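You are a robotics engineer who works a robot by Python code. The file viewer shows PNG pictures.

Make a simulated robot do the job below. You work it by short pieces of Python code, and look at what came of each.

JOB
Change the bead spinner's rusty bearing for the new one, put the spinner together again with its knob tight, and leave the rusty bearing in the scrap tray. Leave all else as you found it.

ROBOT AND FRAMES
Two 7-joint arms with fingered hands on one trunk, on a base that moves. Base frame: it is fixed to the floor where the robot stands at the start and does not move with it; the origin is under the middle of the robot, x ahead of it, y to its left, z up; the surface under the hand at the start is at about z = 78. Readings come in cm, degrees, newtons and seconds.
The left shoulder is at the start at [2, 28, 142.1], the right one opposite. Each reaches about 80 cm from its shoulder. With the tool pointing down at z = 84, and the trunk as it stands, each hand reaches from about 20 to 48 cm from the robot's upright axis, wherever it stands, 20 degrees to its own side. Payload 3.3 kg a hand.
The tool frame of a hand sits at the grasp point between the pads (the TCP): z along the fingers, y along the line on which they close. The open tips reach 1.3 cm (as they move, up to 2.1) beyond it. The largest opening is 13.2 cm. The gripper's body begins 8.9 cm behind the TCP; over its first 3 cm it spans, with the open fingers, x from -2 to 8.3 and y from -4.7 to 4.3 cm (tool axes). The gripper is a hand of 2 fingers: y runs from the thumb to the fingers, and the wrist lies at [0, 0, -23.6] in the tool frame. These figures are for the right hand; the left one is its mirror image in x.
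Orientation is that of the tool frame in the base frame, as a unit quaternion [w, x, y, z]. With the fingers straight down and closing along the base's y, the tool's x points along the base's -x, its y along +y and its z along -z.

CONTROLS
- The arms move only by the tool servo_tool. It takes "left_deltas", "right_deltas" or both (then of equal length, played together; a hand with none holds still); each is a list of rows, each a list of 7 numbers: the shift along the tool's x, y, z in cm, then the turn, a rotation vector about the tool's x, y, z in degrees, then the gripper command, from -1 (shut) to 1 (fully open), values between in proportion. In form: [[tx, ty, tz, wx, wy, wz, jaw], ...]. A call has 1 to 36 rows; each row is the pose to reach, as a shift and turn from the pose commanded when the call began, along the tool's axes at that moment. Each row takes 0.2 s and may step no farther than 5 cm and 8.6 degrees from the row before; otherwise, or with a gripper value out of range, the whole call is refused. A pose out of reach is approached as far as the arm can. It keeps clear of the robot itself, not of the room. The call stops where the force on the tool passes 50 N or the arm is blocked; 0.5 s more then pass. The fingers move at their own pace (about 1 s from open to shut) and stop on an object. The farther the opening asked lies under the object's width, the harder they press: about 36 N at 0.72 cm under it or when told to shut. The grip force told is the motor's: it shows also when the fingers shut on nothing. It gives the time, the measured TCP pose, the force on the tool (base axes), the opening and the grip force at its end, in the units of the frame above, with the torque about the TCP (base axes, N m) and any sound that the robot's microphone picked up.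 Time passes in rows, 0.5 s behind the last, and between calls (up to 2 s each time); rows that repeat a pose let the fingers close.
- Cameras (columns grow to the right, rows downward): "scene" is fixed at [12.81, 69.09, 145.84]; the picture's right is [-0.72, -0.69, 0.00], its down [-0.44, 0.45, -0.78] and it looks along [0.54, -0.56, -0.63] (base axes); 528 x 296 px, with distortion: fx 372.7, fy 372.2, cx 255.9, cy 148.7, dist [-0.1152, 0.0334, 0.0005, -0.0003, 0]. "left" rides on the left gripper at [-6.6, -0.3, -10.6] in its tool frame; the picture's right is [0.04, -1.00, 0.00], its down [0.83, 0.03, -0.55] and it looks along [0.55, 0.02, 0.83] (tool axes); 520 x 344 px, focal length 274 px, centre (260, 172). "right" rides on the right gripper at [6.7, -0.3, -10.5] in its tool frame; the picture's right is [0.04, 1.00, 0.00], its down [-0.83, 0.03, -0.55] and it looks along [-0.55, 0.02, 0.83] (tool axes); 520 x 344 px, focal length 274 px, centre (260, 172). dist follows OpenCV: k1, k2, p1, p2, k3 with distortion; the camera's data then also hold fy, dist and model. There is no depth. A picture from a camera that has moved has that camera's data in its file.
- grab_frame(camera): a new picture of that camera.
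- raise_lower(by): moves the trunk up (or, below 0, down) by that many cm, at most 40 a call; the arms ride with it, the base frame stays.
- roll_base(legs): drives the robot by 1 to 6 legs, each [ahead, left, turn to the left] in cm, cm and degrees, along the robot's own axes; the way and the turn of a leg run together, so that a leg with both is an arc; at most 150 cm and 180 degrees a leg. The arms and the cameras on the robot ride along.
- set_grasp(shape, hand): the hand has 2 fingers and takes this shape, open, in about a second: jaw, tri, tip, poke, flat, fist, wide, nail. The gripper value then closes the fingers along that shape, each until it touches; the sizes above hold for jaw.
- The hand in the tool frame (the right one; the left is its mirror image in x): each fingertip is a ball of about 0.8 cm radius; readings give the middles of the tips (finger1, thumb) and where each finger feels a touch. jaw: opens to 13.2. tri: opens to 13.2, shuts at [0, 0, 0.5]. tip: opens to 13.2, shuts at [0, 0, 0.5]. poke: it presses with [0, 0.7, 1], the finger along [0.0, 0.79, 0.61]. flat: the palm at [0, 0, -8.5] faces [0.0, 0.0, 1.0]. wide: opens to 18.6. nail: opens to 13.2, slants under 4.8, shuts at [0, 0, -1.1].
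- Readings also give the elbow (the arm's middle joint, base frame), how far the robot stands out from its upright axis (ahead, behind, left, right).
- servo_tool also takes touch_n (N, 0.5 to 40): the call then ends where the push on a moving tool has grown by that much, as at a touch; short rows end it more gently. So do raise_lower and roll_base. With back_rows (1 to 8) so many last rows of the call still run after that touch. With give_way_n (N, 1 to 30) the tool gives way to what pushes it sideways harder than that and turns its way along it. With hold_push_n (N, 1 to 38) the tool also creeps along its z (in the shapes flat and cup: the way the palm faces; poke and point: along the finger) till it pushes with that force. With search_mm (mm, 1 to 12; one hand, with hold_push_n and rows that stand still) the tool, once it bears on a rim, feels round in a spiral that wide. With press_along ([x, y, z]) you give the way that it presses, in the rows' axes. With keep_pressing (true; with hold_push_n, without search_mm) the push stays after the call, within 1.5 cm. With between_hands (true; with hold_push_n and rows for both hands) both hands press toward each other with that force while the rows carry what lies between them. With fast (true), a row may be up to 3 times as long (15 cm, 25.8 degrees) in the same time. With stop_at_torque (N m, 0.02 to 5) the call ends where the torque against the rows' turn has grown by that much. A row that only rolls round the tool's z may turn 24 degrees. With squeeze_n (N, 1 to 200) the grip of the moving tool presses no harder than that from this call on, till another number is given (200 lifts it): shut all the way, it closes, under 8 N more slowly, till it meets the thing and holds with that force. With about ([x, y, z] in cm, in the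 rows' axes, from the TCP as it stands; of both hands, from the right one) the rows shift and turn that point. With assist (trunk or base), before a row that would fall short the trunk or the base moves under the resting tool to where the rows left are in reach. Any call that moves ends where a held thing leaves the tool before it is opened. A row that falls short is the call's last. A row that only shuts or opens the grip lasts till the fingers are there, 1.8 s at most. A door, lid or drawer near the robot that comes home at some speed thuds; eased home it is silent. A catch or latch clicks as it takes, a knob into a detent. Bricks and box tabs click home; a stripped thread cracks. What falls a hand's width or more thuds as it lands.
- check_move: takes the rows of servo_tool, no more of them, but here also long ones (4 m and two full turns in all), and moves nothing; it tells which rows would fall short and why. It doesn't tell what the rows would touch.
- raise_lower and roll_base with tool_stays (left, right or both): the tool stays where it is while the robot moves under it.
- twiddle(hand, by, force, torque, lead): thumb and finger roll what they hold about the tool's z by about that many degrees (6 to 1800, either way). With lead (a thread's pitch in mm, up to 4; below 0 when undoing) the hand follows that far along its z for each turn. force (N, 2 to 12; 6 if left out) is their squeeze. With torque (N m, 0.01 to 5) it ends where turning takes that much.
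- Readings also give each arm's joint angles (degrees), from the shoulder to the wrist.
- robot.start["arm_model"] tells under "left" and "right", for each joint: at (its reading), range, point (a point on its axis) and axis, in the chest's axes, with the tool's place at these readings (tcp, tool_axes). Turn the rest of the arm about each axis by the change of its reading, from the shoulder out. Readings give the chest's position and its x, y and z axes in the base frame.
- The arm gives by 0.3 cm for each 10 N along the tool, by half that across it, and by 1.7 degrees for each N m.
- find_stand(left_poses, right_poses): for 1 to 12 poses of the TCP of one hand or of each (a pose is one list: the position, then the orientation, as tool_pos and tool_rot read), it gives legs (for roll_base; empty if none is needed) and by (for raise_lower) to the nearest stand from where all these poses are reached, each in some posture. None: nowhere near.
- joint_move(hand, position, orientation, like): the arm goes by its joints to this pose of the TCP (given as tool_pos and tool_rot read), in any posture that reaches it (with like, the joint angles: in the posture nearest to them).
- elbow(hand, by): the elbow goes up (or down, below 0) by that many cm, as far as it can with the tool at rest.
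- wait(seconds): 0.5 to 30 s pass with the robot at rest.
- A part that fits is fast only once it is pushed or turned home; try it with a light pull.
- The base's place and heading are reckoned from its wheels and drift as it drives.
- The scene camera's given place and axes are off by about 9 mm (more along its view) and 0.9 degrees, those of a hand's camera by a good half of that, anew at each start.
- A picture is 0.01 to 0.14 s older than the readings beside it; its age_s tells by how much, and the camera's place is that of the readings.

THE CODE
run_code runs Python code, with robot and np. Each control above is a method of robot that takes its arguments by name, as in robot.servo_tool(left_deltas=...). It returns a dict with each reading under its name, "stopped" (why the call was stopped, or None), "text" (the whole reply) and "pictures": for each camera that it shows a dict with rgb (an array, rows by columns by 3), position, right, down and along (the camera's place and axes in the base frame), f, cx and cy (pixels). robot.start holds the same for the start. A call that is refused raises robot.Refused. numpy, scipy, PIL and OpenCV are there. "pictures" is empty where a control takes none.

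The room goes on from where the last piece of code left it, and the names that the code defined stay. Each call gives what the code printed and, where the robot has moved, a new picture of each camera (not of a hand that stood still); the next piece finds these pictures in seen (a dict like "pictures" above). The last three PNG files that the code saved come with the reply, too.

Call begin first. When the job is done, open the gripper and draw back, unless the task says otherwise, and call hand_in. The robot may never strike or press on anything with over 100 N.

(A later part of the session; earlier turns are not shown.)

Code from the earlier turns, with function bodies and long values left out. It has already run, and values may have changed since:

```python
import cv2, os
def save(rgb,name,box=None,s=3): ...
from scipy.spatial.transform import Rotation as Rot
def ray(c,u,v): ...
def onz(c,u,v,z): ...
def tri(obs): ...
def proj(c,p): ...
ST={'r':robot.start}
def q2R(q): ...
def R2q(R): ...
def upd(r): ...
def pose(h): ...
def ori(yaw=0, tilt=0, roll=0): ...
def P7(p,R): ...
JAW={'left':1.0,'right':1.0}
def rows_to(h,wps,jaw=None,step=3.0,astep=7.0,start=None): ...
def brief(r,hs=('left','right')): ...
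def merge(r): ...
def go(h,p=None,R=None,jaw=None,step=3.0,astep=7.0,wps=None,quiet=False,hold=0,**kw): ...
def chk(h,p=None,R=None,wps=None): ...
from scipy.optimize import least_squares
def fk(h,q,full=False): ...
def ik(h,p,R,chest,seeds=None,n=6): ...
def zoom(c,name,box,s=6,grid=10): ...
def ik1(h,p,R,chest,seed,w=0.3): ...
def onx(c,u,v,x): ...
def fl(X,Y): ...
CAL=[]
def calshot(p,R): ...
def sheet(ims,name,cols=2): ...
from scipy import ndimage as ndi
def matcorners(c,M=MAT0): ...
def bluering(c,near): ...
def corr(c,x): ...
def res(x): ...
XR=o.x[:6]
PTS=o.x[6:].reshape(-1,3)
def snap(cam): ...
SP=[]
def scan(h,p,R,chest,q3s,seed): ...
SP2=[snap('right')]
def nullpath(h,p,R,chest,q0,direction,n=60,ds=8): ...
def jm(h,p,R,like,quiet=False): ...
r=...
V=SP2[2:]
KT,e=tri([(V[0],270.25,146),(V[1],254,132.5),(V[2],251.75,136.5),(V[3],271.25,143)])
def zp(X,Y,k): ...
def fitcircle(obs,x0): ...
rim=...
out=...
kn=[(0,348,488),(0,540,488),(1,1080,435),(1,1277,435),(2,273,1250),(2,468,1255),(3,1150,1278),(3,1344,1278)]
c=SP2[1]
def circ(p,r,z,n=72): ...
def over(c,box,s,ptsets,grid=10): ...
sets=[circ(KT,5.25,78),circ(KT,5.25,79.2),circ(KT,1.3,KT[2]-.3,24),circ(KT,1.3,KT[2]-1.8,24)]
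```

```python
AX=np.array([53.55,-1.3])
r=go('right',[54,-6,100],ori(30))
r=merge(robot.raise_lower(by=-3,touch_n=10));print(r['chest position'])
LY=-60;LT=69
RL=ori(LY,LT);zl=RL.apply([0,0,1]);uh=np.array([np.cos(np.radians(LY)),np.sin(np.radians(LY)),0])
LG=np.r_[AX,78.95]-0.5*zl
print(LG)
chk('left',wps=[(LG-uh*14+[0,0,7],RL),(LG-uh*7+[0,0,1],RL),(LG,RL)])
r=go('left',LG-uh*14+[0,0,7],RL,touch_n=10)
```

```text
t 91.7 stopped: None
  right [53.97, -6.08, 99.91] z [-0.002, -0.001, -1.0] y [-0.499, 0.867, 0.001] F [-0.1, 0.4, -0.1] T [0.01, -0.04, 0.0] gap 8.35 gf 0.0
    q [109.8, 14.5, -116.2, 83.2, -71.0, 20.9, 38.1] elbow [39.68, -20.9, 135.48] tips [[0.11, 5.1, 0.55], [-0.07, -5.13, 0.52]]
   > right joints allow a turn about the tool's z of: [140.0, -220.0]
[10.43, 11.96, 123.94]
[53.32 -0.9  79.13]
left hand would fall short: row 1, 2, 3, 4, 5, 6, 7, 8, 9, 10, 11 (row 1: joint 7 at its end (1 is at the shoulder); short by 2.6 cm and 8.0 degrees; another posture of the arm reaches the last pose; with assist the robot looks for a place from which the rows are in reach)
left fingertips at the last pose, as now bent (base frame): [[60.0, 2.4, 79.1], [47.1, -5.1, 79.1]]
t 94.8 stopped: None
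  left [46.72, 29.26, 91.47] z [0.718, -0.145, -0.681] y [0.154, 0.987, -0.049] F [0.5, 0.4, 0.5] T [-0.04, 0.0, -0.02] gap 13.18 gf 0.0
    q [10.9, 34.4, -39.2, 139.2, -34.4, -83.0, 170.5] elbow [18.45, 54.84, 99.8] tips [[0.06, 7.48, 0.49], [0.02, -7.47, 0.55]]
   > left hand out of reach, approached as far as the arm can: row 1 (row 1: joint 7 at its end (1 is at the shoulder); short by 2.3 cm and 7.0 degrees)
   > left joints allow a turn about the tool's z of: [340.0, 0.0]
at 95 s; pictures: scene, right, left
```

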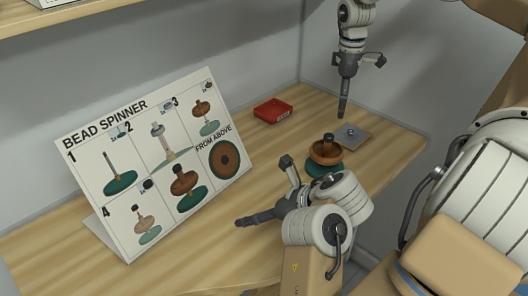

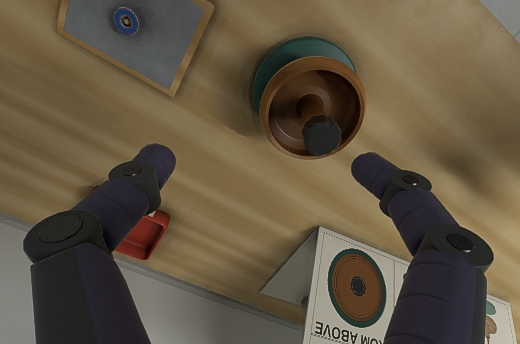

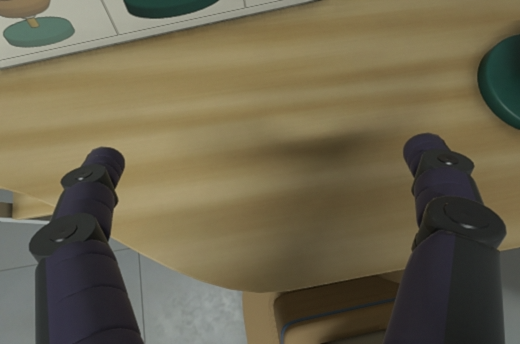

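```python
ch=np.array(ST['r']['chest position'])
def jpath(h,q1,n=7):
    q0=np.array(ST['r'][h+'_joint angles'])
    for s in np.linspace(0,1,n):
        t,Rt,pts=fk(h,q0*(1-s)+np.array(q1)*s,True);print('  ',(t+ch).round(0),Rt[:,2],Rt[:,1],(pts[3]+ch).round(0),(pts[5]+ch).round(0))
tg=ik1('left',[47,16,90],ori(-60,60),ch,[25,0,-50,80,-20,-30,113]);print(tg);jpath('left',tg[2])
print(ik1('left',LG,RL,ch,tg[2]))
```

```text
(0.0, 28, [12.0, 29.0, -33.0, 116.0, -45.0, -29.0, 132.0], [20.0, 53.0, 99.0])
   [47. 29. 92.] [ 0.73 -0.15 -0.67] [ 0.16  0.99 -0.05] [ 19.  55. 100.] [ 30.  33. 108.]
   [48. 27. 91.] [ 0.7  -0.25 -0.66] [ 0.31  0.95 -0.03] [ 19.  55. 100.] [ 31.  33. 107.]
   [48. 24. 90.] [ 0.66 -0.36 -0.66] [ 0.46  0.89 -0.03] [ 19.  54. 100.] [ 32.  33. 106.]
   [48. 22. 90.] [ 0.61 -0.46 -0.64] [ 0.59  0.81 -0.02] [19. 54. 99.] [ 34.  33. 105.]
   [48. 20. 89.] [ 0.56 -0.56 -0.61] [ 0.7   0.71 -0.02] [20. 54. 99.] [ 35.  33. 104.]
   [47. 18. 89.] [ 0.49 -0.65 -0.57] [ 0.79  0.61 -0.01] [20. 53. 99.] [ 36.  33. 103.]
   [47. 16. 89.] [ 0.43 -0.74 -0.52] [0.87 0.5  0.01] [20. 53. 99.] [ 37.  34. 102.]
(0.0, 21, [25.0, -2.0, -56.0, 55.0, -13.0, 0.0, 107.0], [26.0, 37.0, 99.0])
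at 95 s; pictures: none, as the robot has not moved
```

```python
jm('left',[47,16,90],ori(-60,60),tg[2])
chk('left',wps=[(LG-uh*12+[0,0,4],RL),(LG-uh*7+[0,0,1],RL),(LG,RL)])
r=go('left',LG-uh*12+[0,0,4],RL,touch_n=10)
LC=[snap('left')]
```

```text
None [47.06, 15.92, 90.01] [12.5, 28.8, -32.8, 117.6, -44.0, -29.3, 132.2] [19.61, 52.66, 99.03] [-1.0, -0.5, -0.3]
every row is in reach
left fingertips at the last pose, as now bent (base frame): [[59.8, 2.4, 79.0], [46.9, -5.0, 79.0]]
t 101.3 stopped: None
  left [47.25, 9.46, 83.21] z [0.458, -0.813, -0.359] y [0.87, 0.493, -0.005] F [-0.1, 0.4, 0.3] T [0.01, -0.01, 0.0] gap 13.18 gf 0.1
    q [6.1, 16.5, -38.5, 95.1, -26.3, -13.2, 105.0] elbow [16.69, 46.78, 95.7] tips [[0.06, 7.48, 0.49], [0.02, -7.47, 0.55]]
   > left joints allow a turn about the tool's z of: [330.0, -90.0]
at 101 s; pictures: scene, left
```

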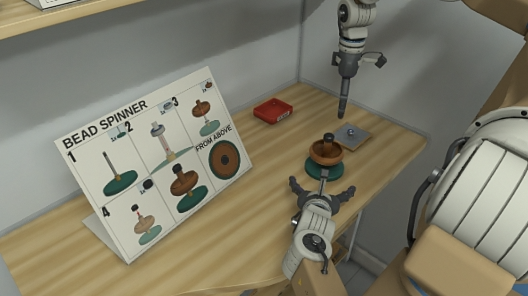

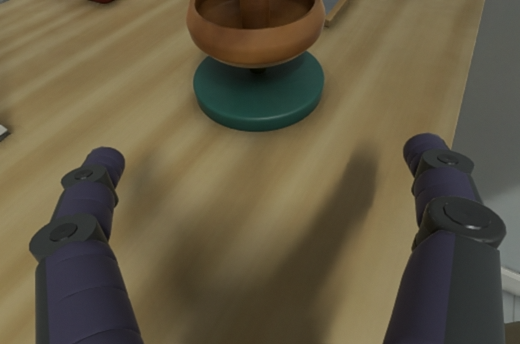

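```python
OBSP=np.r_[AX,86]-uh*10
r=go('left',OBSP,ori(LY,95),touch_n=10,hold=1)
LC.append(snap('left'));REF=LC[-1]
sets=[circ(AX,5.5,78),circ(AX,5.5,79.2),circ(AX,1.4,89.25,24),circ(AX,1.4,87.6,24),circ(AX,4.01,85.05)]
over(REF,(170,0,350,200),6,sets).save('a.png')
```

```text
t 103.2 stopped: None
  left [48.53, 7.39, 85.91] z [0.498, -0.862, 0.092] y [0.866, 0.501, 0.004] F [0.4, -0.3, 0.2] T [0.02, 0.0, -0.03] gap 13.18 gf 0.2
    q [8.0, 9.4, -38.8, 71.3, -22.8, 27.4, 93.3] elbow [17.8, 43.15, 95.52] tips [[0.06, 7.48, 0.49], [0.02, -7.47, 0.55]]
   > left joints allow a turn about the tool's z of: [340.0, -110.0]
at 103 s; pictures: scene, left, a.png
```

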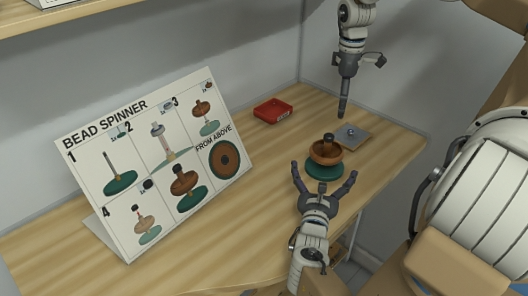

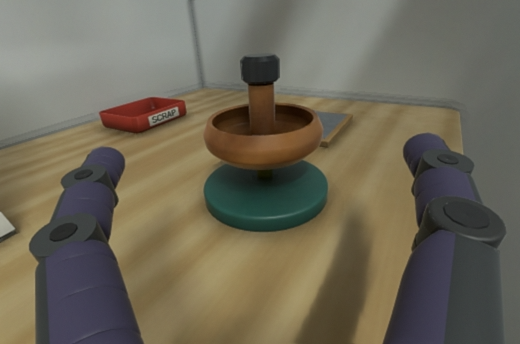

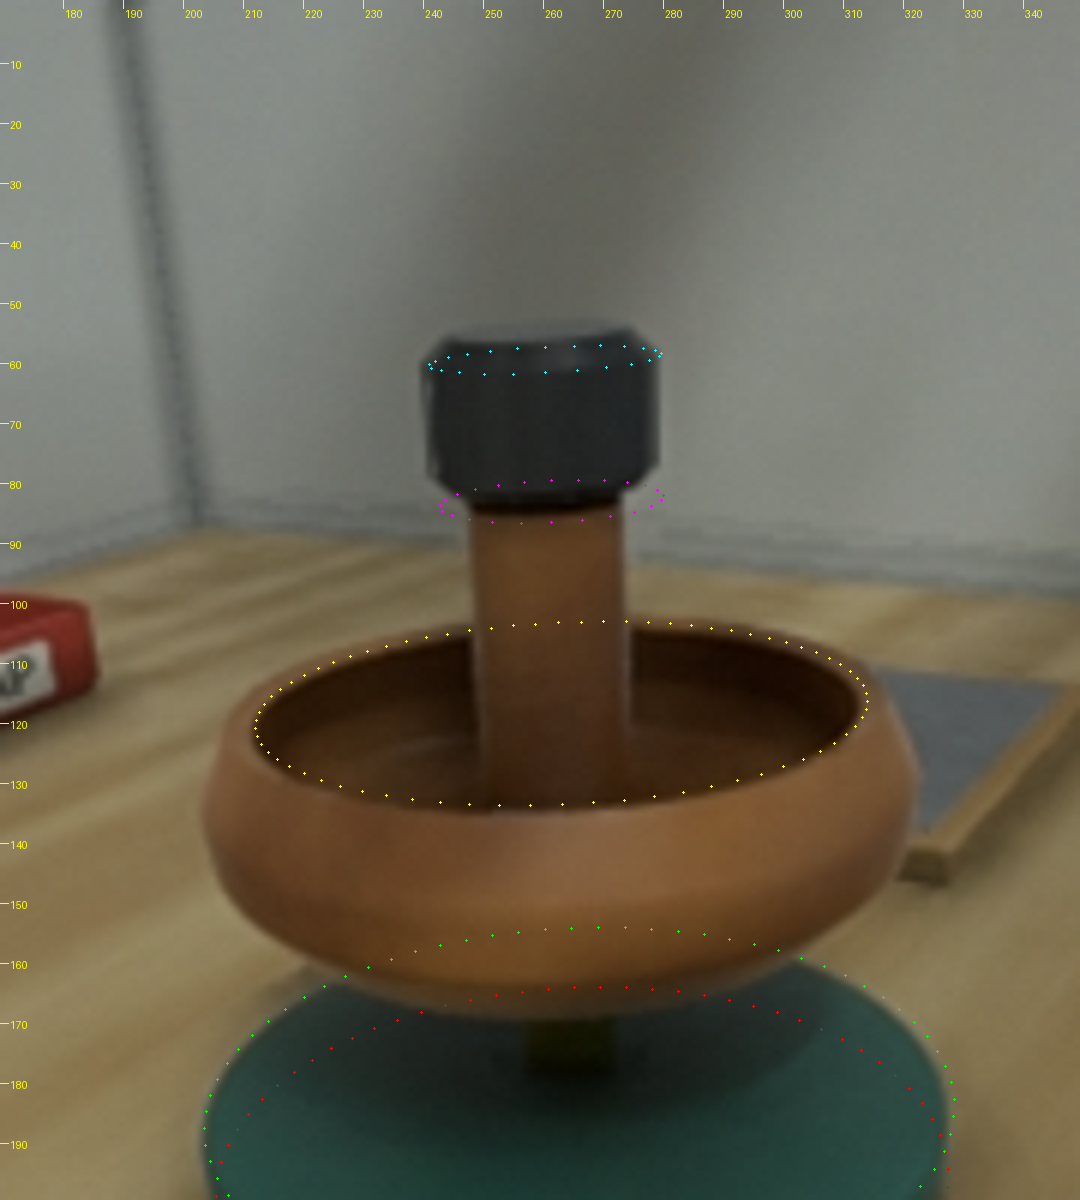

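```python
r=go('left',LG-uh*9+[0,0,2],RL,touch_n=8)
r=go('left',LG-uh*9+[0,0,-0.6],RL,step=0.2,touch_n=2.5)
print(r['text'])
```

```text
t 105.6 stopped: None
  left [48.8, 7.06, 81.21] z [0.466, -0.808, -0.36] y [0.866, 0.501, -0.004] F [-0.3, -0.2, -0.2] T [0.02, 0.0, 0.02] gap 13.18 gf 0.0
    q [9.1, 10.6, -39.6, 84.9, -24.8, -10.8, 100.7] elbow [18.65, 43.83, 95.58] tips [[0.06, 7.48, 0.49], [0.02, -7.47, 0.55]]
   > left joints allow a turn about the tool's z of: [340.0, -90.0]
t 109.0 stopped: stopped in row 14 (left hand): the force on the tool changed by as much as was asked; the commanded pose now lies on the row's line, as far along as the tool got
  left [48.81, 6.83, 78.92] z [0.465, -0.807, -0.364] y [0.867, 0.499, 0.002] F [-0.2, -0.8, 1.9] T [-0.02, 0.08, -0.03] gap 13.19 gf 0.1
    q [9.7, 9.2, -40.3, 78.7, -23.6, -6.7, 97.8] elbow [18.73, 42.74, 95.81] tips [[0.06, 7.48, 0.49], [0.02, -7.47, 0.55]]
   > left_touch: [-, [0.7, -7.49, 0.81]]
   > left joints allow a turn about the tool's z of: [340.0, -100.0]
   > stopped in row 14 (left hand): the force on the tool changed by as much as was asked; the commanded pose now lies on the row's line, as far along as the tool got
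t: 109.0
left_tool_pos: [48.81, 6.83, 78.92]
left_tool_rot: [0.489, 0.414, 0.715, -0.282]
left_force: [-0.2, -0.8, 1.9]
left_torque: [-0.02, 0.08, -0.03]
left_finger_gap: 13.19
left_grasp_force: 0.1
left_shape: jaw
left_fingertips: [[0.06, 7.48, 0.49], [0.02, -7.47, 0.55]]
left_touch: [-, [0.7, -7.49, 0.81]]
left_joint angles: [9.7, 9.2, -40.3, 78.7, -23.6, -6.7, 97.8]
left_elbow: [18.73, 42.74, 95.81]
right_tool_pos: [53.99, -6.17, 96.87]
right_tool_rot: [0.0, -0.259, 0.966, 0.0]
right_force: [-0.6, -0.7, -0.1]
right_torque: [-0.03, -0.03, -0.03]
right_finger_gap: 8.35
right_grasp_force: 0.1
right_shape: jaw
right_fingertips: [[0.11, 5.1, 0.55], [-0.07, -5.13, 0.52]]
right_joint angles: [102.2, 16.3, -101.5, 79.4, -83.8, 12.1, 32.8]
right_elbow: [40.4, -21.58, 129.18]
left joints allow a turn about the tool's z of: [340.0, -100.0]
trunk travel left (down, up): [-52.2, 23.9]
robot x, y, heading: [9.64, 11.99, 0.1]
stands out: [49.0, 30.5, 38.0, 40.3]
chest position: [10.53, 11.93, 124.07]
chest axes: [[0.9998, 0.0013, -0.0187], [-0.0013, 1.0, 0.0002], [0.0187, -0.0002, 0.9998]]
stopped in row 14 (left hand): the force on the tool changed by as much as was asked; the commanded pose now lies on the row's line, as far along as the tool got
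at 109 s; pictures: scene, left
```

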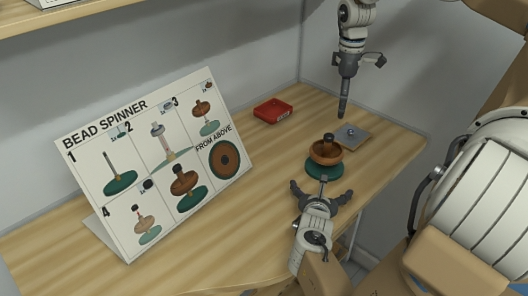

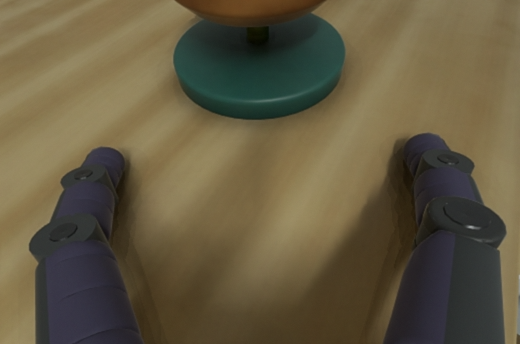

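```python
LG=np.r_[AX,79.12]-0.5*np.r_[zl[:2],0]+uh*0.2
r=go('left',wps=[(LG-uh*9+[0,0,.3],RL),(LG-uh*1+[0,0,.3],RL)],step=1,touch_n=4)
r=go('left',LG,RL,step=.3,touch_n=4,hold=2)
c=snap('left');over(c,(0,0,520,344),3,[circ(AX,5.5,78),circ(AX,5.5,79.2)],20).save('a.png')
```

```text
t 113.2 stopped: None
  left [52.98, -0.21, 79.34] z [0.47, -0.808, -0.355] y [0.865, 0.502, 0.004] F [0.8, -0.2, -0.8] T [0.02, -0.02, 0.0] gap 13.19 gf 0.1
    q [19.7, -3.7, -42.3, 59.7, -20.7, -4.5, 94.4] elbow [23.53, 36.24, 97.36] tips [[0.06, 7.48, 0.49], [0.02, -7.47, 0.55]]
   > left joints allow a turn about the tool's z of: [350.0, -30.0]
t 114.6 stopped: None
  left [53.42, -0.95, 79.23] z [0.467, -0.81, -0.354] y [0.865, 0.502, -0.007] F [-0.1, 0.5, -0.3] T [0.01, -0.05, 0.01] gap 13.19 gf 0.0
    q [21.5, -5.7, -42.3, 55.4, -20.5, -2.9, 94.1] elbow [24.11, 35.25, 97.81] tips [[0.06, 7.48, 0.49], [0.02, -7.47, 0.55]]
   > left joints allow a turn about the tool's z of: [360.0, -10.0]
at 115 s; pictures: scene, left, a.png
```

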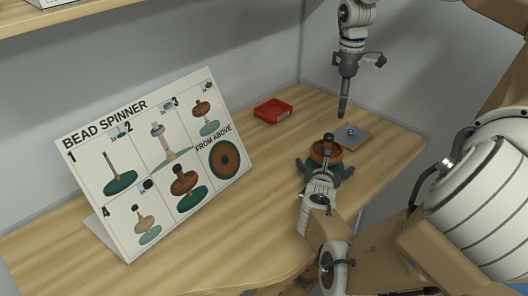

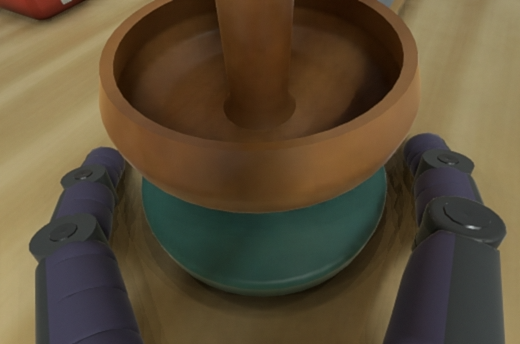

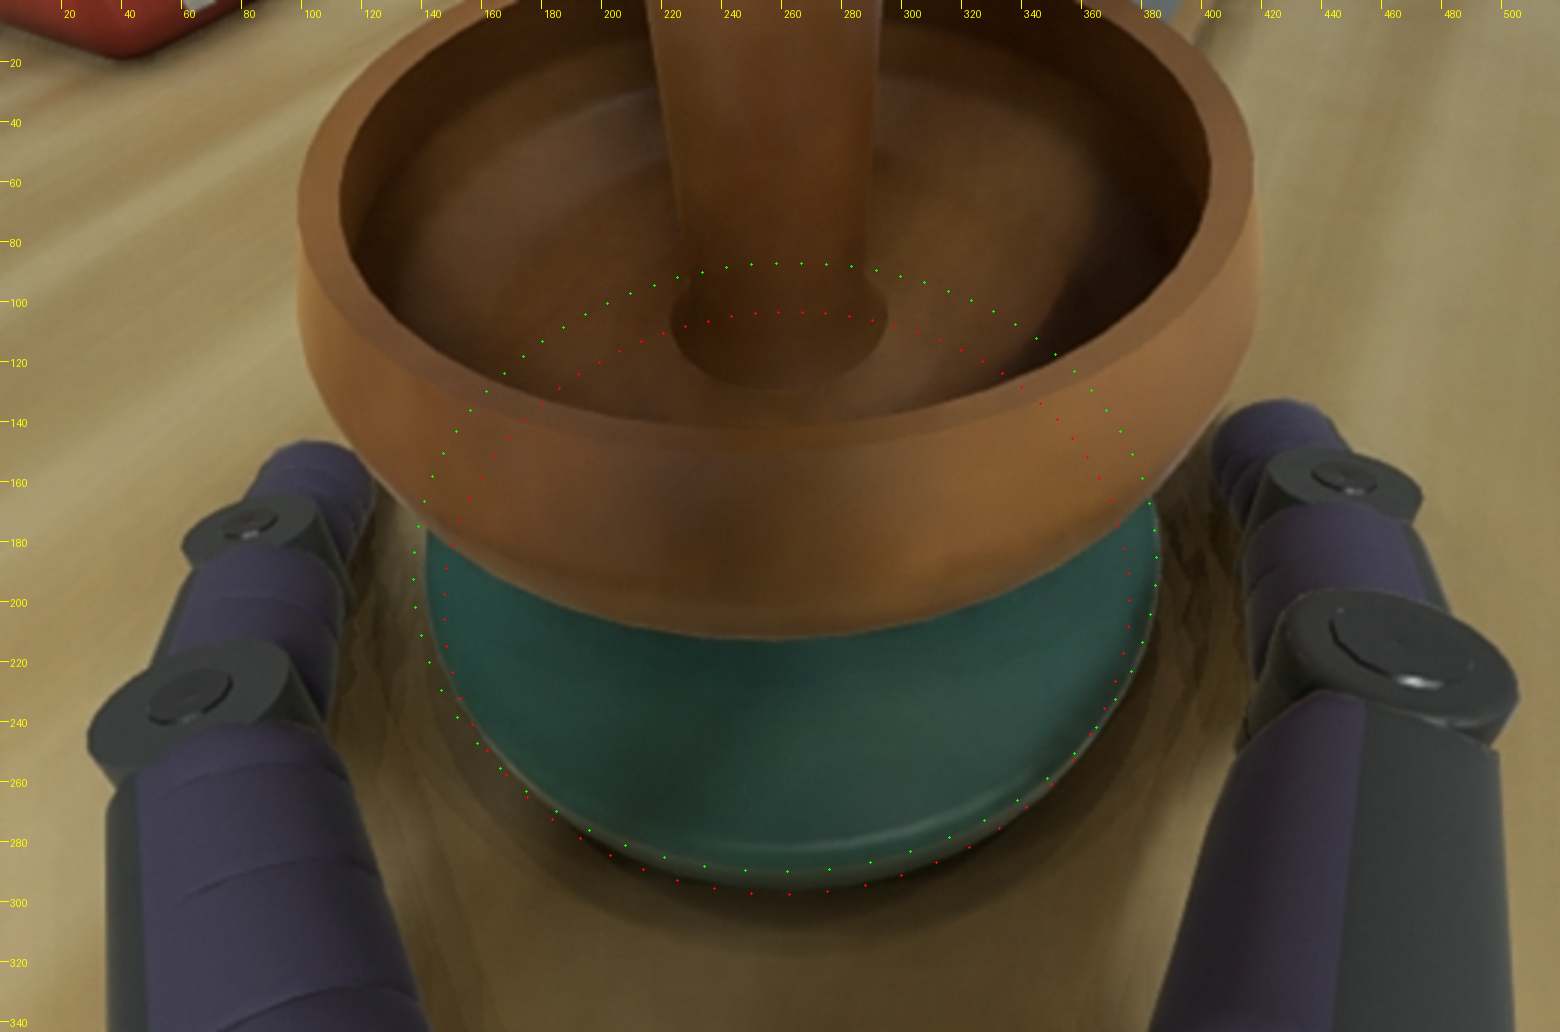

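```python
def rel(h,d=(0,0,0),w=(0,0,0),n=1,jaw=None,hold=0,quiet=False,**kw):
    # shift d in base axes, turn w (deg, tool axes), from the commanded pose
    if jaw is not None: JAW[h]=jaw
    R=pose(h)[1];dt=R.inv().apply(d)
    rows=[[*map(float,dt*i/n),*map(float,np.array(w)*i/n),float(JAW[h])] for i in range(1,n+1)]
    rows+=[rows[-1]]*hold
    r=merge(robot.servo_tool(**{h+'_deltas':rows},**kw))
    if not quiet: brief(r,(h,))
    return r
def grip(h,jaws,quiet=False,**kw):
    JAW[h]=float(jaws[-1])
    r=merge(robot.servo_tool(**{h+'_deltas':[[0,0,0,0,0,0,float(j)] for j in jaws]},**kw))
    if not quiet: brief(r,(h,))
    return r
rel('left',(0,0,-0.15),hold=1)
grip('left',[0.9,0.8,0.72,0.66,0.6,0.6],squeeze_n=6)
grip('left',[0.3,0.3,0.3],squeeze_n=20)
```

```text
t 115.3 stopped: None
  left [53.35, -1.06, 79.05] z [0.466, -0.811, -0.354] y [0.866, 0.5, -0.005] F [1.0, 0.0, -1.3] T [0.0, 0.02, 0.01] gap 13.19 gf 0.1
    q [21.5, -5.8, -42.3, 54.9, -20.4, -2.4, 93.9] elbow [23.87, 35.06, 97.82] tips [[0.06, 7.48, 0.49], [0.02, -7.47, 0.55]]
   > left joints allow a turn about the tool's z of: [360.0, -10.0]
t 117.6 stopped: None
  left [53.54, -1.2, 78.97] z [0.464, -0.812, -0.354] y [0.867, 0.498, -0.006] F [3.4, -2.7, 0.6] T [0.03, -0.01, -0.07] gap 10.52 gf 3.7
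    q [21.7, -6.0, -42.4, 54.6, -20.5, -2.3, 93.9] elbow [23.98, 35.19, 98.16] tips [[-0.01, 5.93, 0.52], [-0.02, -6.0, 0.47]]
   > left_touch: [[0.05, 5.44, 0.59], [0.01, -5.26, 0.61]]
   > left joints allow a turn about the tool's z of: [360.0, -10.0]
t 118.6 stopped: None
  left [53.54, -1.18, 79.01] z [0.465, -0.811, -0.354] y [0.867, 0.499, -0.004] F [3.4, -1.0, -0.3] T [0.02, -0.01, -0.09] gap 10.17 gf 19.9
    q [21.6, -5.9, -42.4, 54.6, -20.4, -2.3, 93.9] elbow [23.98, 35.19, 98.16] tips [[0.01, 5.83, 0.58], [-0.01, -5.9, 0.39]]
   > left_touch: [[0.13, 5.28, 0.57], [0.08, -5.23, 0.58]]
   > left joints allow a turn about the tool's z of: [360.0, -10.0]
at 119 s; pictures: scene, left
```

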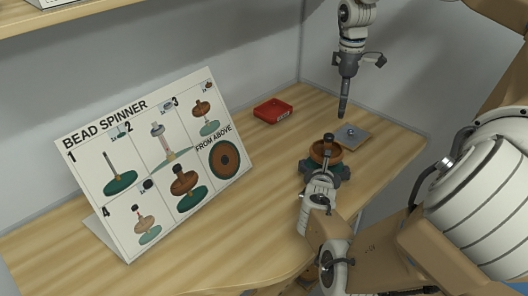

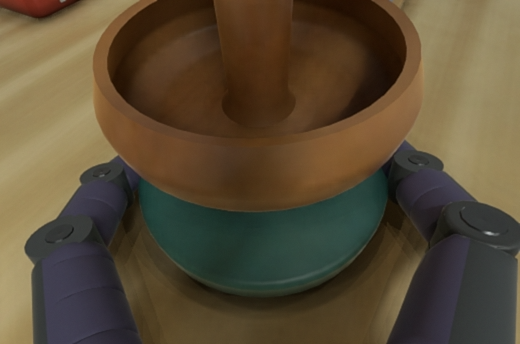

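```python
r=merge(robot.set_grasp(shape='tip',hand='right'));JAW['right']=1
RY=120;RR=ori(RY)
r=go('right',[*AX,96],RR,jaw=-0.3)
r=go('right',[*AX,92],RR,hold=1)
c=snap('right');over(c,(160,60,380,240),5,[circ(AX,1.1,89.55,24),circ(AX,4.01,85.05)]).save('a.png')
```

```text
t 123.2 stopped: None
  right [53.68, -1.3, 96.2] z [-0.004, 0.005, -1.0] y [-0.864, -0.504, 0.001] F [0.4, -0.5, -0.7] T [0.05, 0.01, 0.02] gap 4.62 gf 0.1
    q [112.7, 4.6, -123.6, 81.5, -61.3, 26.1, -43.0] elbow [39.8, -15.85, 133.65] tips [[0.03, 3.07, 0.5], [-0.02, -3.2, 0.53]]
   > left_touch: [[0.08, 5.3, 0.6], [0.12, -5.29, 0.62]]
   > right joints allow a turn about the tool's z of: [220.0, -140.0]
t 124.2 stopped: None
  right [53.38, -0.98, 91.94] z [-0.001, -0.002, -1.0] y [-0.868, -0.496, 0.002] F [-0.6, -0.7, -0.9] T [-0.05, 0.02, 0.0] gap 4.64 gf 0.0
    q [107.3, 3.8, -124.9, 80.8, -59.0, 21.0, -41.8] elbow [40.92, -15.81, 130.97] tips [[0.03, 3.07, 0.5], [-0.02, -3.2, 0.53]]
   > left_touch: [[0.12, 5.33, 0.51], [0.1, -5.32, 0.59]]
   > right joints allow a turn about the tool's z of: [220.0, -140.0]
at 124 s; pictures: scene, right, a.png
```

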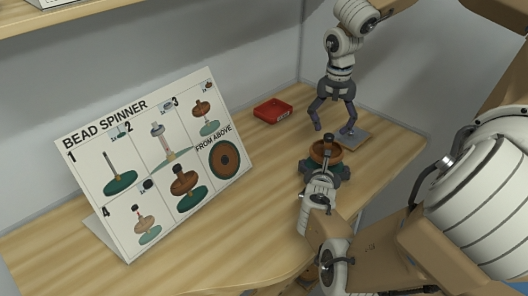

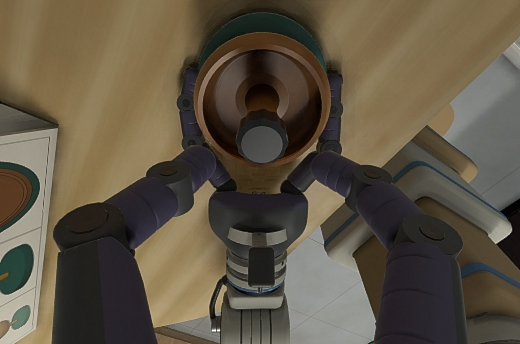

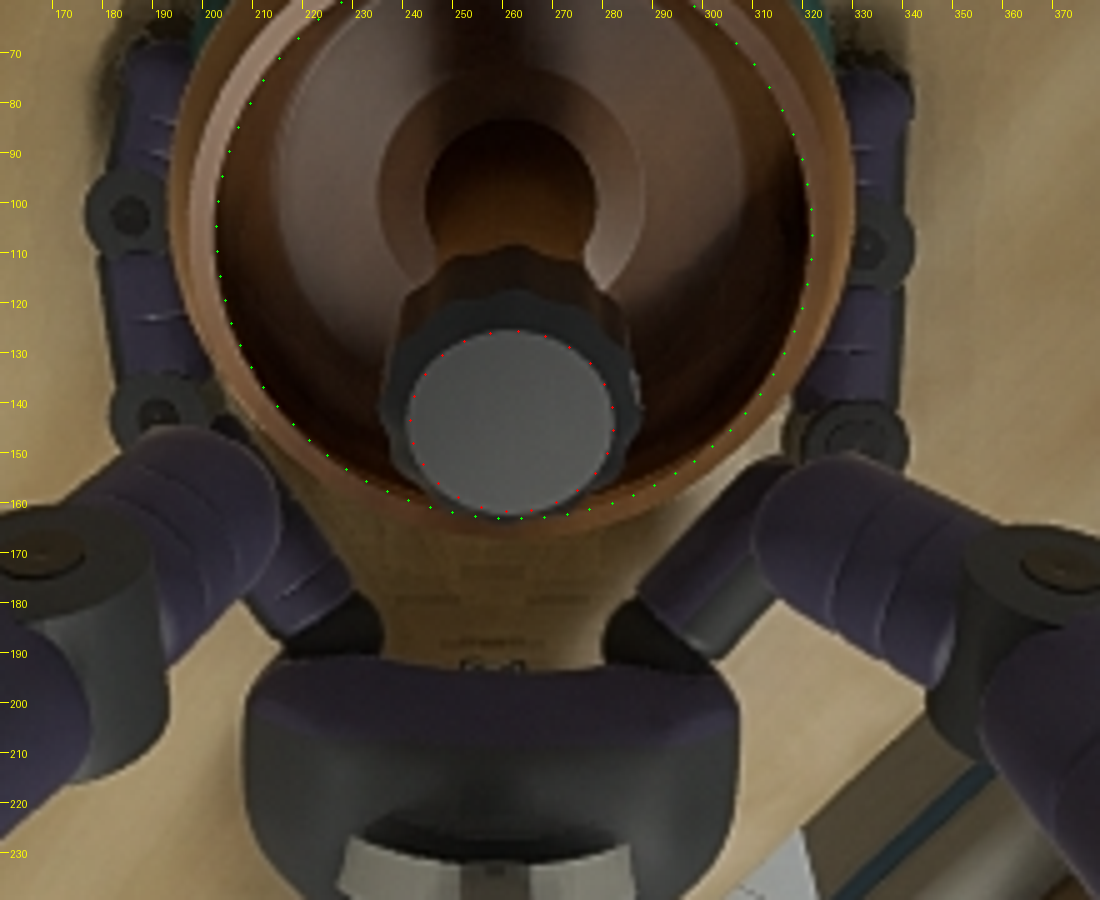

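```python
def err(h,p,R):
    p0,R0_=pose(h);return np.array(p)-p0,np.degrees((R0_.inv()*R).magnitude())
def fine(h,p,R,tol=0.06,n=4,gain=0.8,**kw):
    for i in range(n):
        e,a=err(h,p,R)
        if np.abs(e).max()<tol and a<0.45: break
        p0,R0_=pose(h)
        r=go(h,p0+e*gain,R0_*Rot.from_rotvec((R0_.inv()*R).as_rotvec()*gain),quiet=True,hold=1,**kw)
        print('   fine',err(h,p,R)[0].round(2),round(err(h,p,R)[1],2),r['stopped'] or '')
        if r['stopped']: break
    brief(ST['r'],(h,))
fine('right',[*AX,91.5],RR)
go('right',[*AX,89.15],RR,step=0.6,touch_n=4,hold=1)
fine('right',[*AX,89.15],RR)
c=snap('right');zoom(c,'a.png',(160,90,380,260),5)
```

```text
fine [ 0.01  0.03 -0.09] 0.28 
   fine [0.15 0.03 0.07] 0.39 
   fine [-0.22  0.11  0.02] 0.3 
   fine [ 0.09 -0.04 -0.04] 0.44 
t 126.6 stopped: None
  right [53.46, -1.26, 91.54] z [0.0, -0.007, -1.0] y [-0.867, -0.498, 0.003] F [-0.1, -0.8, 0.4] T [0.0, 0.0, 0.01] gap 4.64 gf 0.0
    q [106.8, 3.7, -125.3, 80.3, -58.8, 20.7, -42.2] elbow [40.65, -15.62, 130.81] tips [[0.03, 3.07, 0.5], [-0.02, -3.2, 0.53]]
   > left_touch: [[0.09, 5.37, 0.6], [0.09, -5.22, 0.62]]
   > right joints allow a turn about the tool's z of: [230.0, -140.0]
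t 128.0 stopped: None
  right [53.63, -1.31, 89.08] z [0.005, 0.001, -1.0] y [-0.865, -0.502, -0.005] F [-0.7, 1.4, 0.2] T [-0.01, 0.0, 0.03] gap 4.64 gf 0.2
    q [103.5, 3.4, -126.6, 78.5, -56.8, 18.7, -43.4] elbow [41.09, -15.42, 128.75] tips [[0.03, 3.07, 0.5], [-0.02, -3.2, 0.53]]
   > left_touch: [[0.04, 5.29, 0.63], [0.14, -5.26, 0.64]]
   > right joints allow a turn about the tool's z of: [230.0, -140.0]
   fine [-0.19 -0.03 -0.07] 0.4 
   fine [-0.02  0.1   0.02] 0.38 
   fine [ 0.03 -0.11 -0.05] 0.28 
   fine [0.03 0.14 0.07] 0.54 
t 130.3 stopped: None
  right [53.52, -1.44, 89.08] z [-0.003, -0.005, -1.0] y [-0.862, -0.506, 0.005] F [0.2, 0.2, 0.5] T [0.0, 0.01, 0.0] gap 4.64 gf 0.1
    q [103.5, 3.0, -126.6, 78.2, -57.2, 19.2, -43.7] elbow [40.88, -15.28, 128.89] tips [[0.03, 3.07, 0.5], [-0.02, -3.2, 0.53]]
   > left_touch: [[0.16, 5.29, 0.61], [0.13, -5.25, 0.57]]
   > right joints allow a turn about the tool's z of: [230.0, -140.0]
at 130 s; pictures: scene, right, a.png
```

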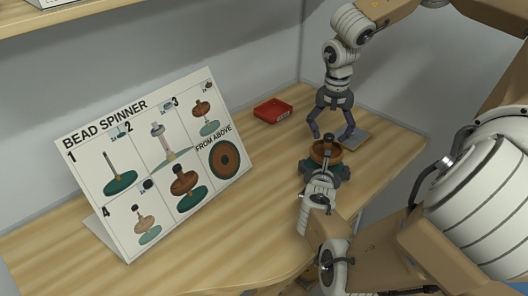

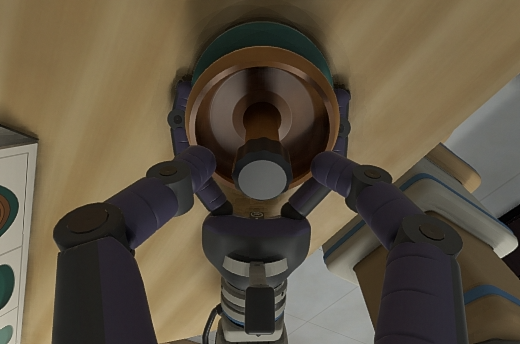

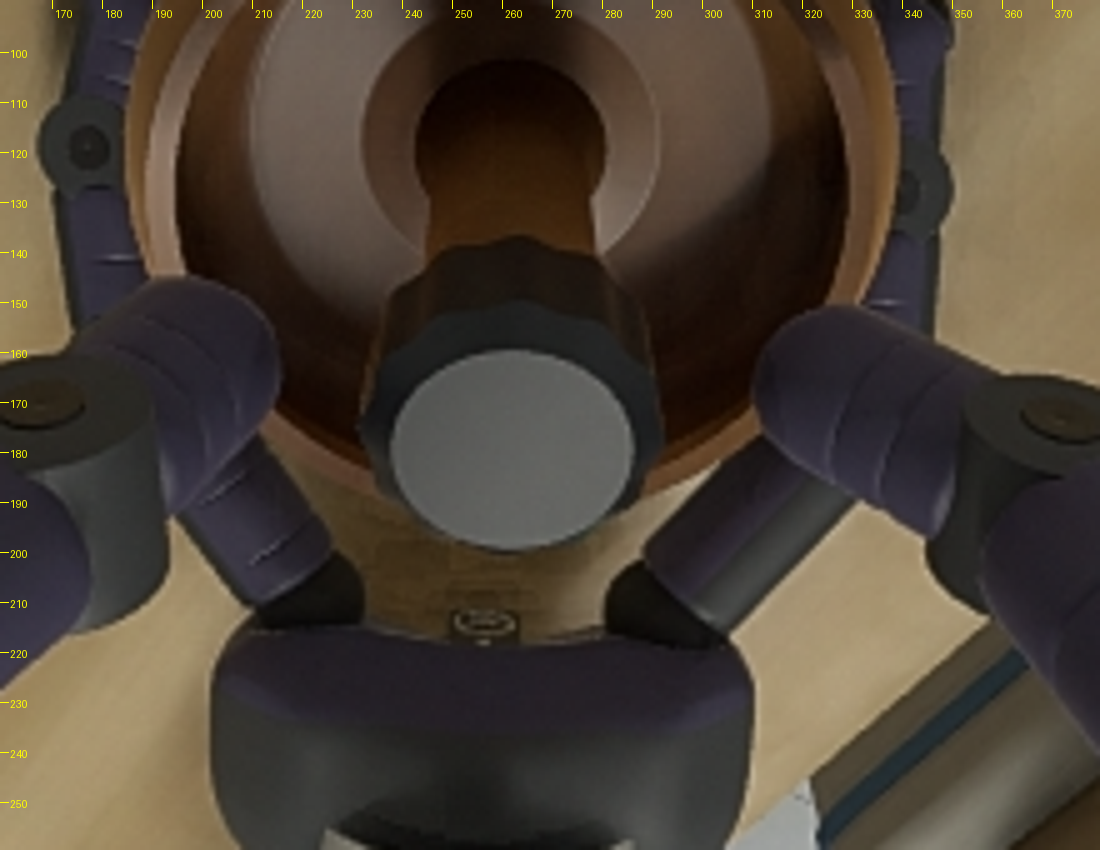

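```python
print(onz(c,160+512/5-.5,90+449/5-.5,89.55), c['position'], c['pose'][0])
cr=robot.grab_frame(camera='right')['pictures']['right'];p0,R0_=pose('right');print(R0_.inv().apply(np.array(cr['position'])-p0))
for cc in SP2: p0,R0_=cc['pose'];print(R0_.inv().apply(cc['position']-p0),R0_.inv().apply(cc['along']))
for i in range(3):
    r=rel('right',(0,0,0),hold=1,quiet=True);c=snap('right');print(r['right_tool_pos'],r['right_tool_rot'],r['right_force'])
    g=cv2.GaussianBlur(c['rgb'][150:210,225:300].mean(2),(0,0),.7);m=g>70;lab,n=ndi.label(m);cy,cx=ndi.center_of_mass(lab==lab[30,37]);print(225+cx,150+cy,onz(c,225+cx,150+cy,89.55))
```

```text
[53.4  -1.31 89.55] [57.53 -7.45 99.96] [53.52 -1.44 89.08]
[  6.68  -0.19 -10.7 ]
[  7.25  -0.58 -10.97] [-0.56  0.02  0.83]
[  7.2   -0.73 -10.79] [-0.56  0.02  0.83]
[  7.17  -0.64 -10.76] [-0.56  0.02  0.83]
[  7.11  -0.48 -10.91] [-0.56  0.02  0.83]
[  7.02  -0.48 -10.94] [-0.56  0.02  0.83]
[  7.46  -0.57 -10.82] [-0.56  0.02  0.83]
[53.51, -1.44, 89.08] [0.003, 0.868, -0.497, 0.0] [0.9, 0.0, 0.0]
262.02043596730243 179.7350136239782 [53.37 -1.29 89.55]
[53.52, -1.44, 89.08] [0.003, 0.868, -0.497, 0.0] [0.7, 0.3, 0.6]
262.0320381731425 179.76414451261076 [53.37 -1.29 89.55]
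[53.52, -1.44, 89.08] [0.003, 0.868, -0.497, 0.0] [-0.6, 0.3, 0.0]
262.0149253731343 179.74423337856174 [53.37 -1.29 89.55]
at 132 s; pictures: scene
```

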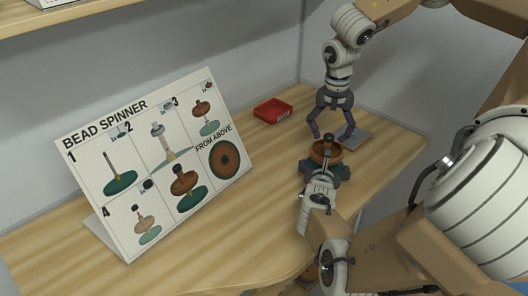

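```python
def mount(cs):
    ps=[];Rs=[]
    for c in cs:
        p0,R0_=c['pose'];ps.append(R0_.inv().apply(np.array(c['position'])-p0))
        Rs.append(R0_.inv()*Rot.from_matrix(np.array([c['right'],c['down'],c['along']]).T))
    return np.mean(ps,0),Rot.concatenate(Rs).mean(),np.std(ps,0)
MP,MR,sd=mount([corr(c,XR) for c in CAL]+SP+SP2+[c]);print(MP,MR.as_matrix().T,sd)
def tcam(c):
    d=dict(c);d['position']=MP;d['right'],d['down'],d['along']=MR.as_matrix().T;return d
def campose(c):
    Rc=Rot.from_matrix(np.array([c['right'],c['down'],c['along']]).T);R=Rc*MR.inv();return np.array(c['position'])-R.apply(MP),R
def sph(c,p,r,n=24):
    d=np.array(p)-c['position'];d/=np.linalg.norm(d);a=np.cross(d,[1,0,0.1]);a/=np.linalg.norm(a);b=np.cross(d,a)
    t=np.linspace(0,2*np.pi,n,endpoint=False);return np.array(p)+r*(np.cos(t)[:,None]*a+np.sin(t)[:,None]*b)
tc=tcam(c);tips=ST['r']['right_fingertips']
print('knob in tool',onz(tc,262,179.7,-0.45),campose(c)[0])
over(tc,(160,110,380,230),6,[sph(tc,tips[0],.8),sph(tc,tips[1],.8),circ([0,0],1.1,-0.45,24)]).save('a.png')
```

```text
[  7.2   -0.52 -10.82] [[ 0.06  1.    0.01]
 [-0.83  0.06 -0.56]
 [-0.56  0.02  0.83]] [0.09 0.13 0.08]
knob in tool [-0.22 -0.12 -0.45] [53.4  -1.55 89.12]
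at 132 s; pictures: a.png
```

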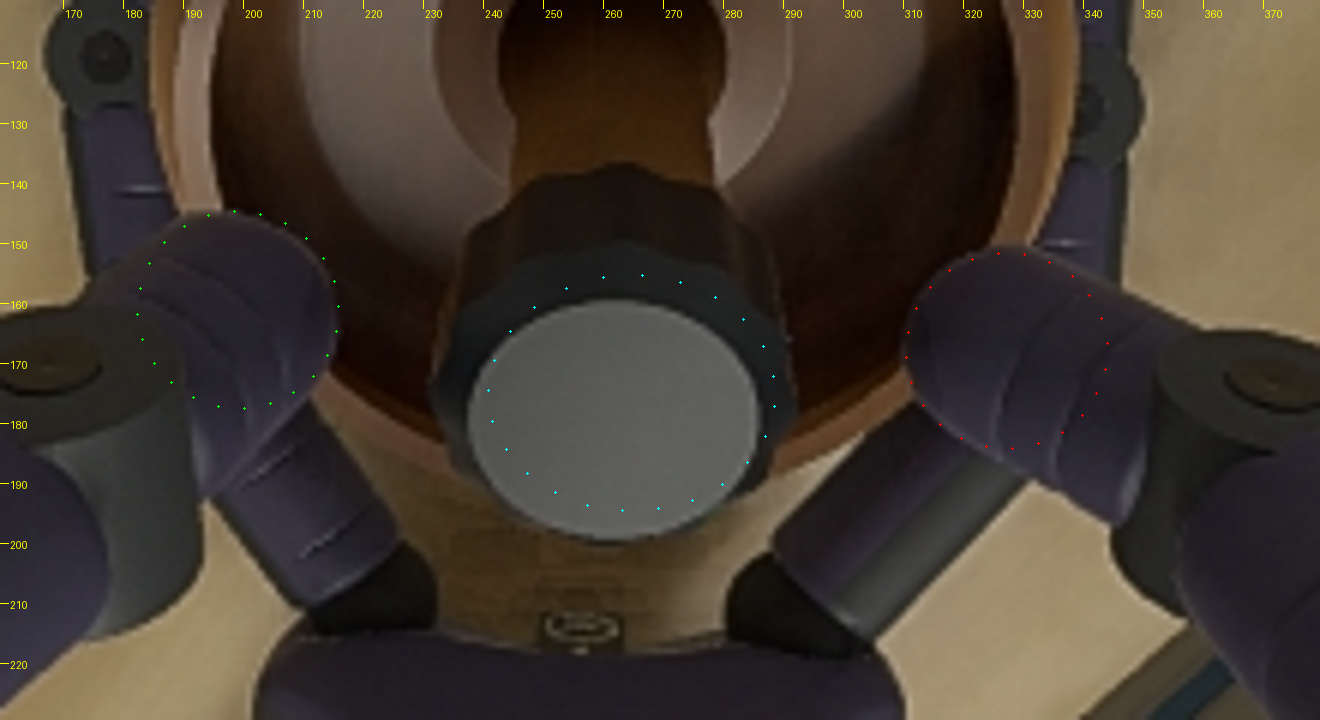

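```python
def relt(h,d,w=(0,0,0),n=1,jaw=None,hold=1,quiet=False,**kw):
    if jaw is not None: JAW[h]=jaw
    rows=[[*map(float,np.array(d)*i/n),*map(float,np.array(w)*i/n),float(JAW[h])] for i in range(1,n+1)]
    rows+=[rows[-1]]*hold
    r=merge(robot.servo_tool(**{h+'_deltas':rows},**kw))
    if not quiet: brief(r,(h,))
    return r
relt('right',(-0.22,-0.06,0),jaw=-0.45)
K0=snap('right')
r=merge(robot.twiddle(hand='right',by=-90,force=8,lead=-1.25));brief(r)
K1=snap('right')
sheet([over(tcam(k),(190,110,340,230),5,[circ([0,-0.06],1.1,-0.45,24)]) for k in (K0,K1)],'a.png')
```

```text
t 132.7 stopped: None
  right [53.46, -1.11, 88.97] z [-0.003, -0.005, -1.0] y [-0.862, -0.506, 0.005] F [-0.9, 0.2, 0.2] T [0.0, -0.01, -0.01] gap 3.43 gf 0.1
    q [103.4, 2.7, -126.5, 78.0, -57.2, 19.2, -43.5] elbow [41.09, -15.04, 129.01] tips [[-0.01, 2.53, 0.54], [0.01, -2.57, 0.47]]
   > left_touch: [[0.13, 5.33, 0.66], [0.15, -5.28, 0.59]]
   > right joints allow a turn about the tool's z of: [230.0, -140.0]
t 147.8 stopped: None
  left [53.51, -1.15, 79.02] z [0.464, -0.812, -0.354] y [0.867, 0.498, -0.006] F [2.1, -1.6, 0.6] T [0.01, -0.03, -0.03] gap 10.06 gf 20.3
    q [21.7, -6.0, -42.4, 54.2, -20.4, -2.0, 93.8] elbow [24.22, 35.06, 97.96] tips [[0.01, 5.83, 0.58], [-0.01, -5.9, 0.39]]
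  right [53.33, -1.07, 89.16] z [-0.006, -0.008, -1.0] y [0.488, -0.873, 0.004] F [0.4, 0.2, 0.5] T [-0.01, 0.05, 0.02] gap 3.13 gf 0.0
    q [108.2, -0.6, -136.3, 80.7, -46.6, 24.0, -125.7] elbow [40.49, -13.69, 130.76] tips [[-0.05, 2.42, 0.5], [0.07, -2.53, 0.46]]
   > left_touch: [[0.06, 5.26, 0.53], [0.08, -5.3, 0.52]]
   > fingers rolled: -90.0
   > strokes: 3
at 148 s; pictures: scene, right, a.png
```

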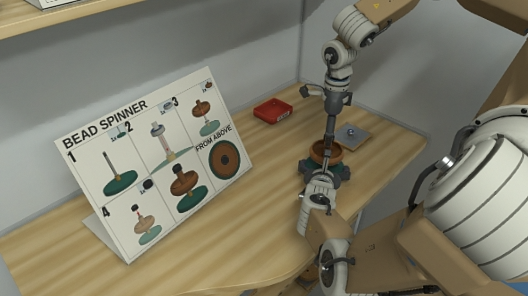

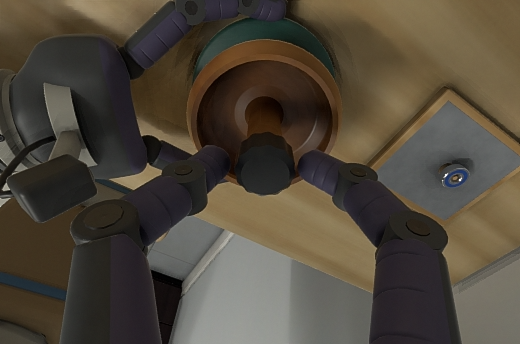

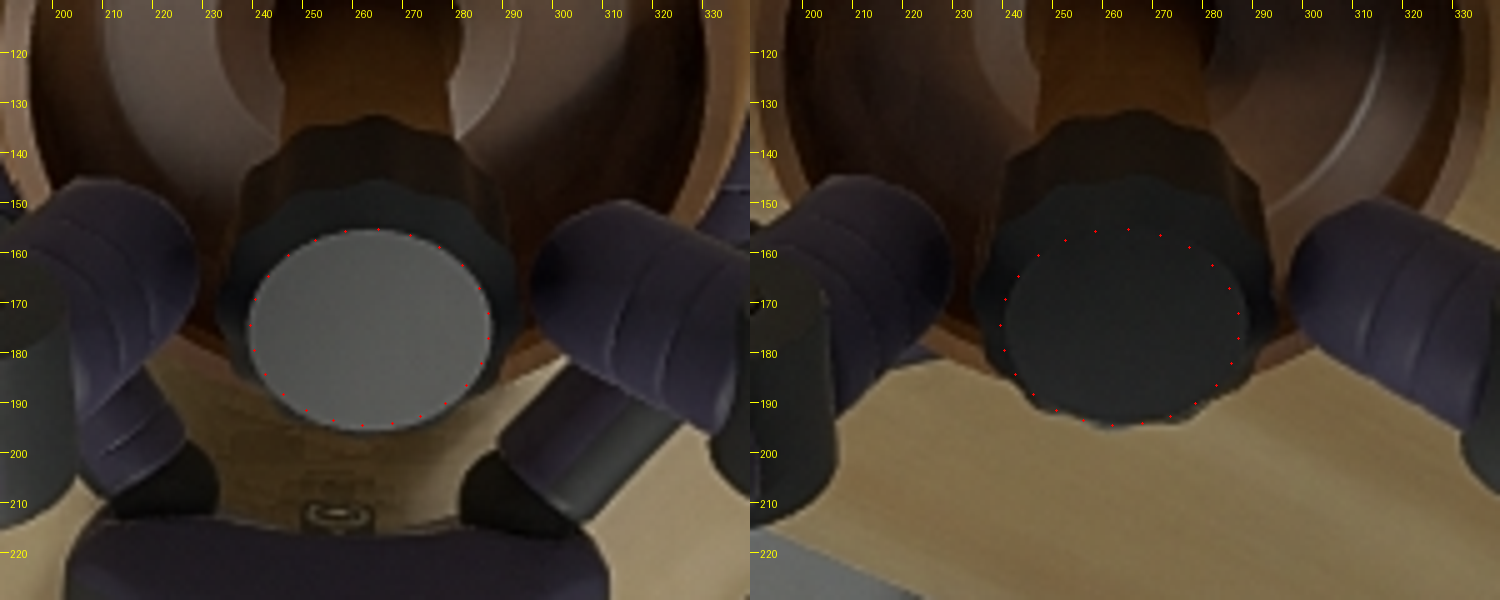

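```python
def roll(h,deg,dz=0,step=15,hold=0,quiet=False,jaw=None,**kw):
    n=int(np.ceil(abs(deg)/step))
    return relt(h,(0,0,dz),(0,0,deg),n=n,hold=hold,quiet=quiet,jaw=jaw,**kw)
grip('right',[-0.35,-0.35],quiet=True)
roll('right',180,hold=1,touch_n=6)
K2=snap('right')
grip('right',[-0.6,-0.7,-1],squeeze_n=15)
for i in range(4):
    r=roll('right',-20,dz=-0.007,step=10,hold=2,quiet=True,stop_at_torque=0.4)
    print(r['stopped'],r['right_tool_pos'],r['right_force'],r['right_torque'],r['left_torque'],r['right_finger_gap'],r['right_joint angles'][6])
K3=snap('right')
sheet([over(tcam(k),(190,110,340,230),5,[circ([0,-0.06],1.1,-0.45,24)]) for k in (K2,K3)],'a.png')
```

```text
t 151.9 stopped: None
  right [53.33, -1.14, 89.09] z [0.001, -0.01, -1.0] y [-0.486, 0.874, -0.009] F [0.3, -1.0, 1.0] T [0.03, 0.04, 0.01] gap 4.15 gf 0.1
    q [97.2, 5.5, -114.1, 74.9, -69.2, 11.8, 41.3] elbow [41.15, -16.18, 126.39] tips [[-0.01, 2.89, 0.42], [0.07, -2.99, 0.48]]
   > left_touch: [[0.11, 5.37, 0.61], [0.11, -5.22, 0.59]]
   > right joints allow a turn about the tool's z of: [140.0, -230.0]
t 153.3 stopped: None
  right [53.35, -1.18, 89.06] z [-0.002, -0.009, -1.0] y [-0.486, 0.874, -0.007] F [0.2, -1.3, 0.0] T [0.0, 0.0, 0.02] gap 2.69 gf 14.7
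    q [97.2, 5.6, -114.1, 75.0, -69.3, 11.8, 41.2] elbow [41.15, -16.18, 126.39] tips [[-0.02, 1.95, 0.41], [0.01, -1.98, 0.38]]
   > left_touch: [[0.05, 5.28, 0.61], [0.13, -5.25, 0.61]]
   > right_touch: [[0.0, 1.38, 0.43], [0.02, -1.39, 0.36]]
   > right joints allow a turn about the tool's z of: [140.0, -230.0]
None [53.38, -1.19, 89.09] [0.1, -2.4, 0.5] [-0.02, 0.01, -0.05] [0.04, -0.07, -0.04] 2.59 22.4
None [53.45, -1.24, 89.1] [0.7, -1.8, -0.6] [0.01, -0.02, -0.01] [0.0, -0.03, -0.04] 2.59 4.5
None [53.5, -1.24, 89.1] [0.7, -3.3, 0.3] [0.01, 0.02, -0.03] [0.03, 0.0, -0.02] 2.59 -13.7
None [53.53, -1.15, 89.24] [3.3, -1.7, -0.8] [-0.03, -0.03, 0.0] [0.01, -0.03, -0.05] 2.58 -31.4
at 157 s; pictures: scene, right, a.png
```

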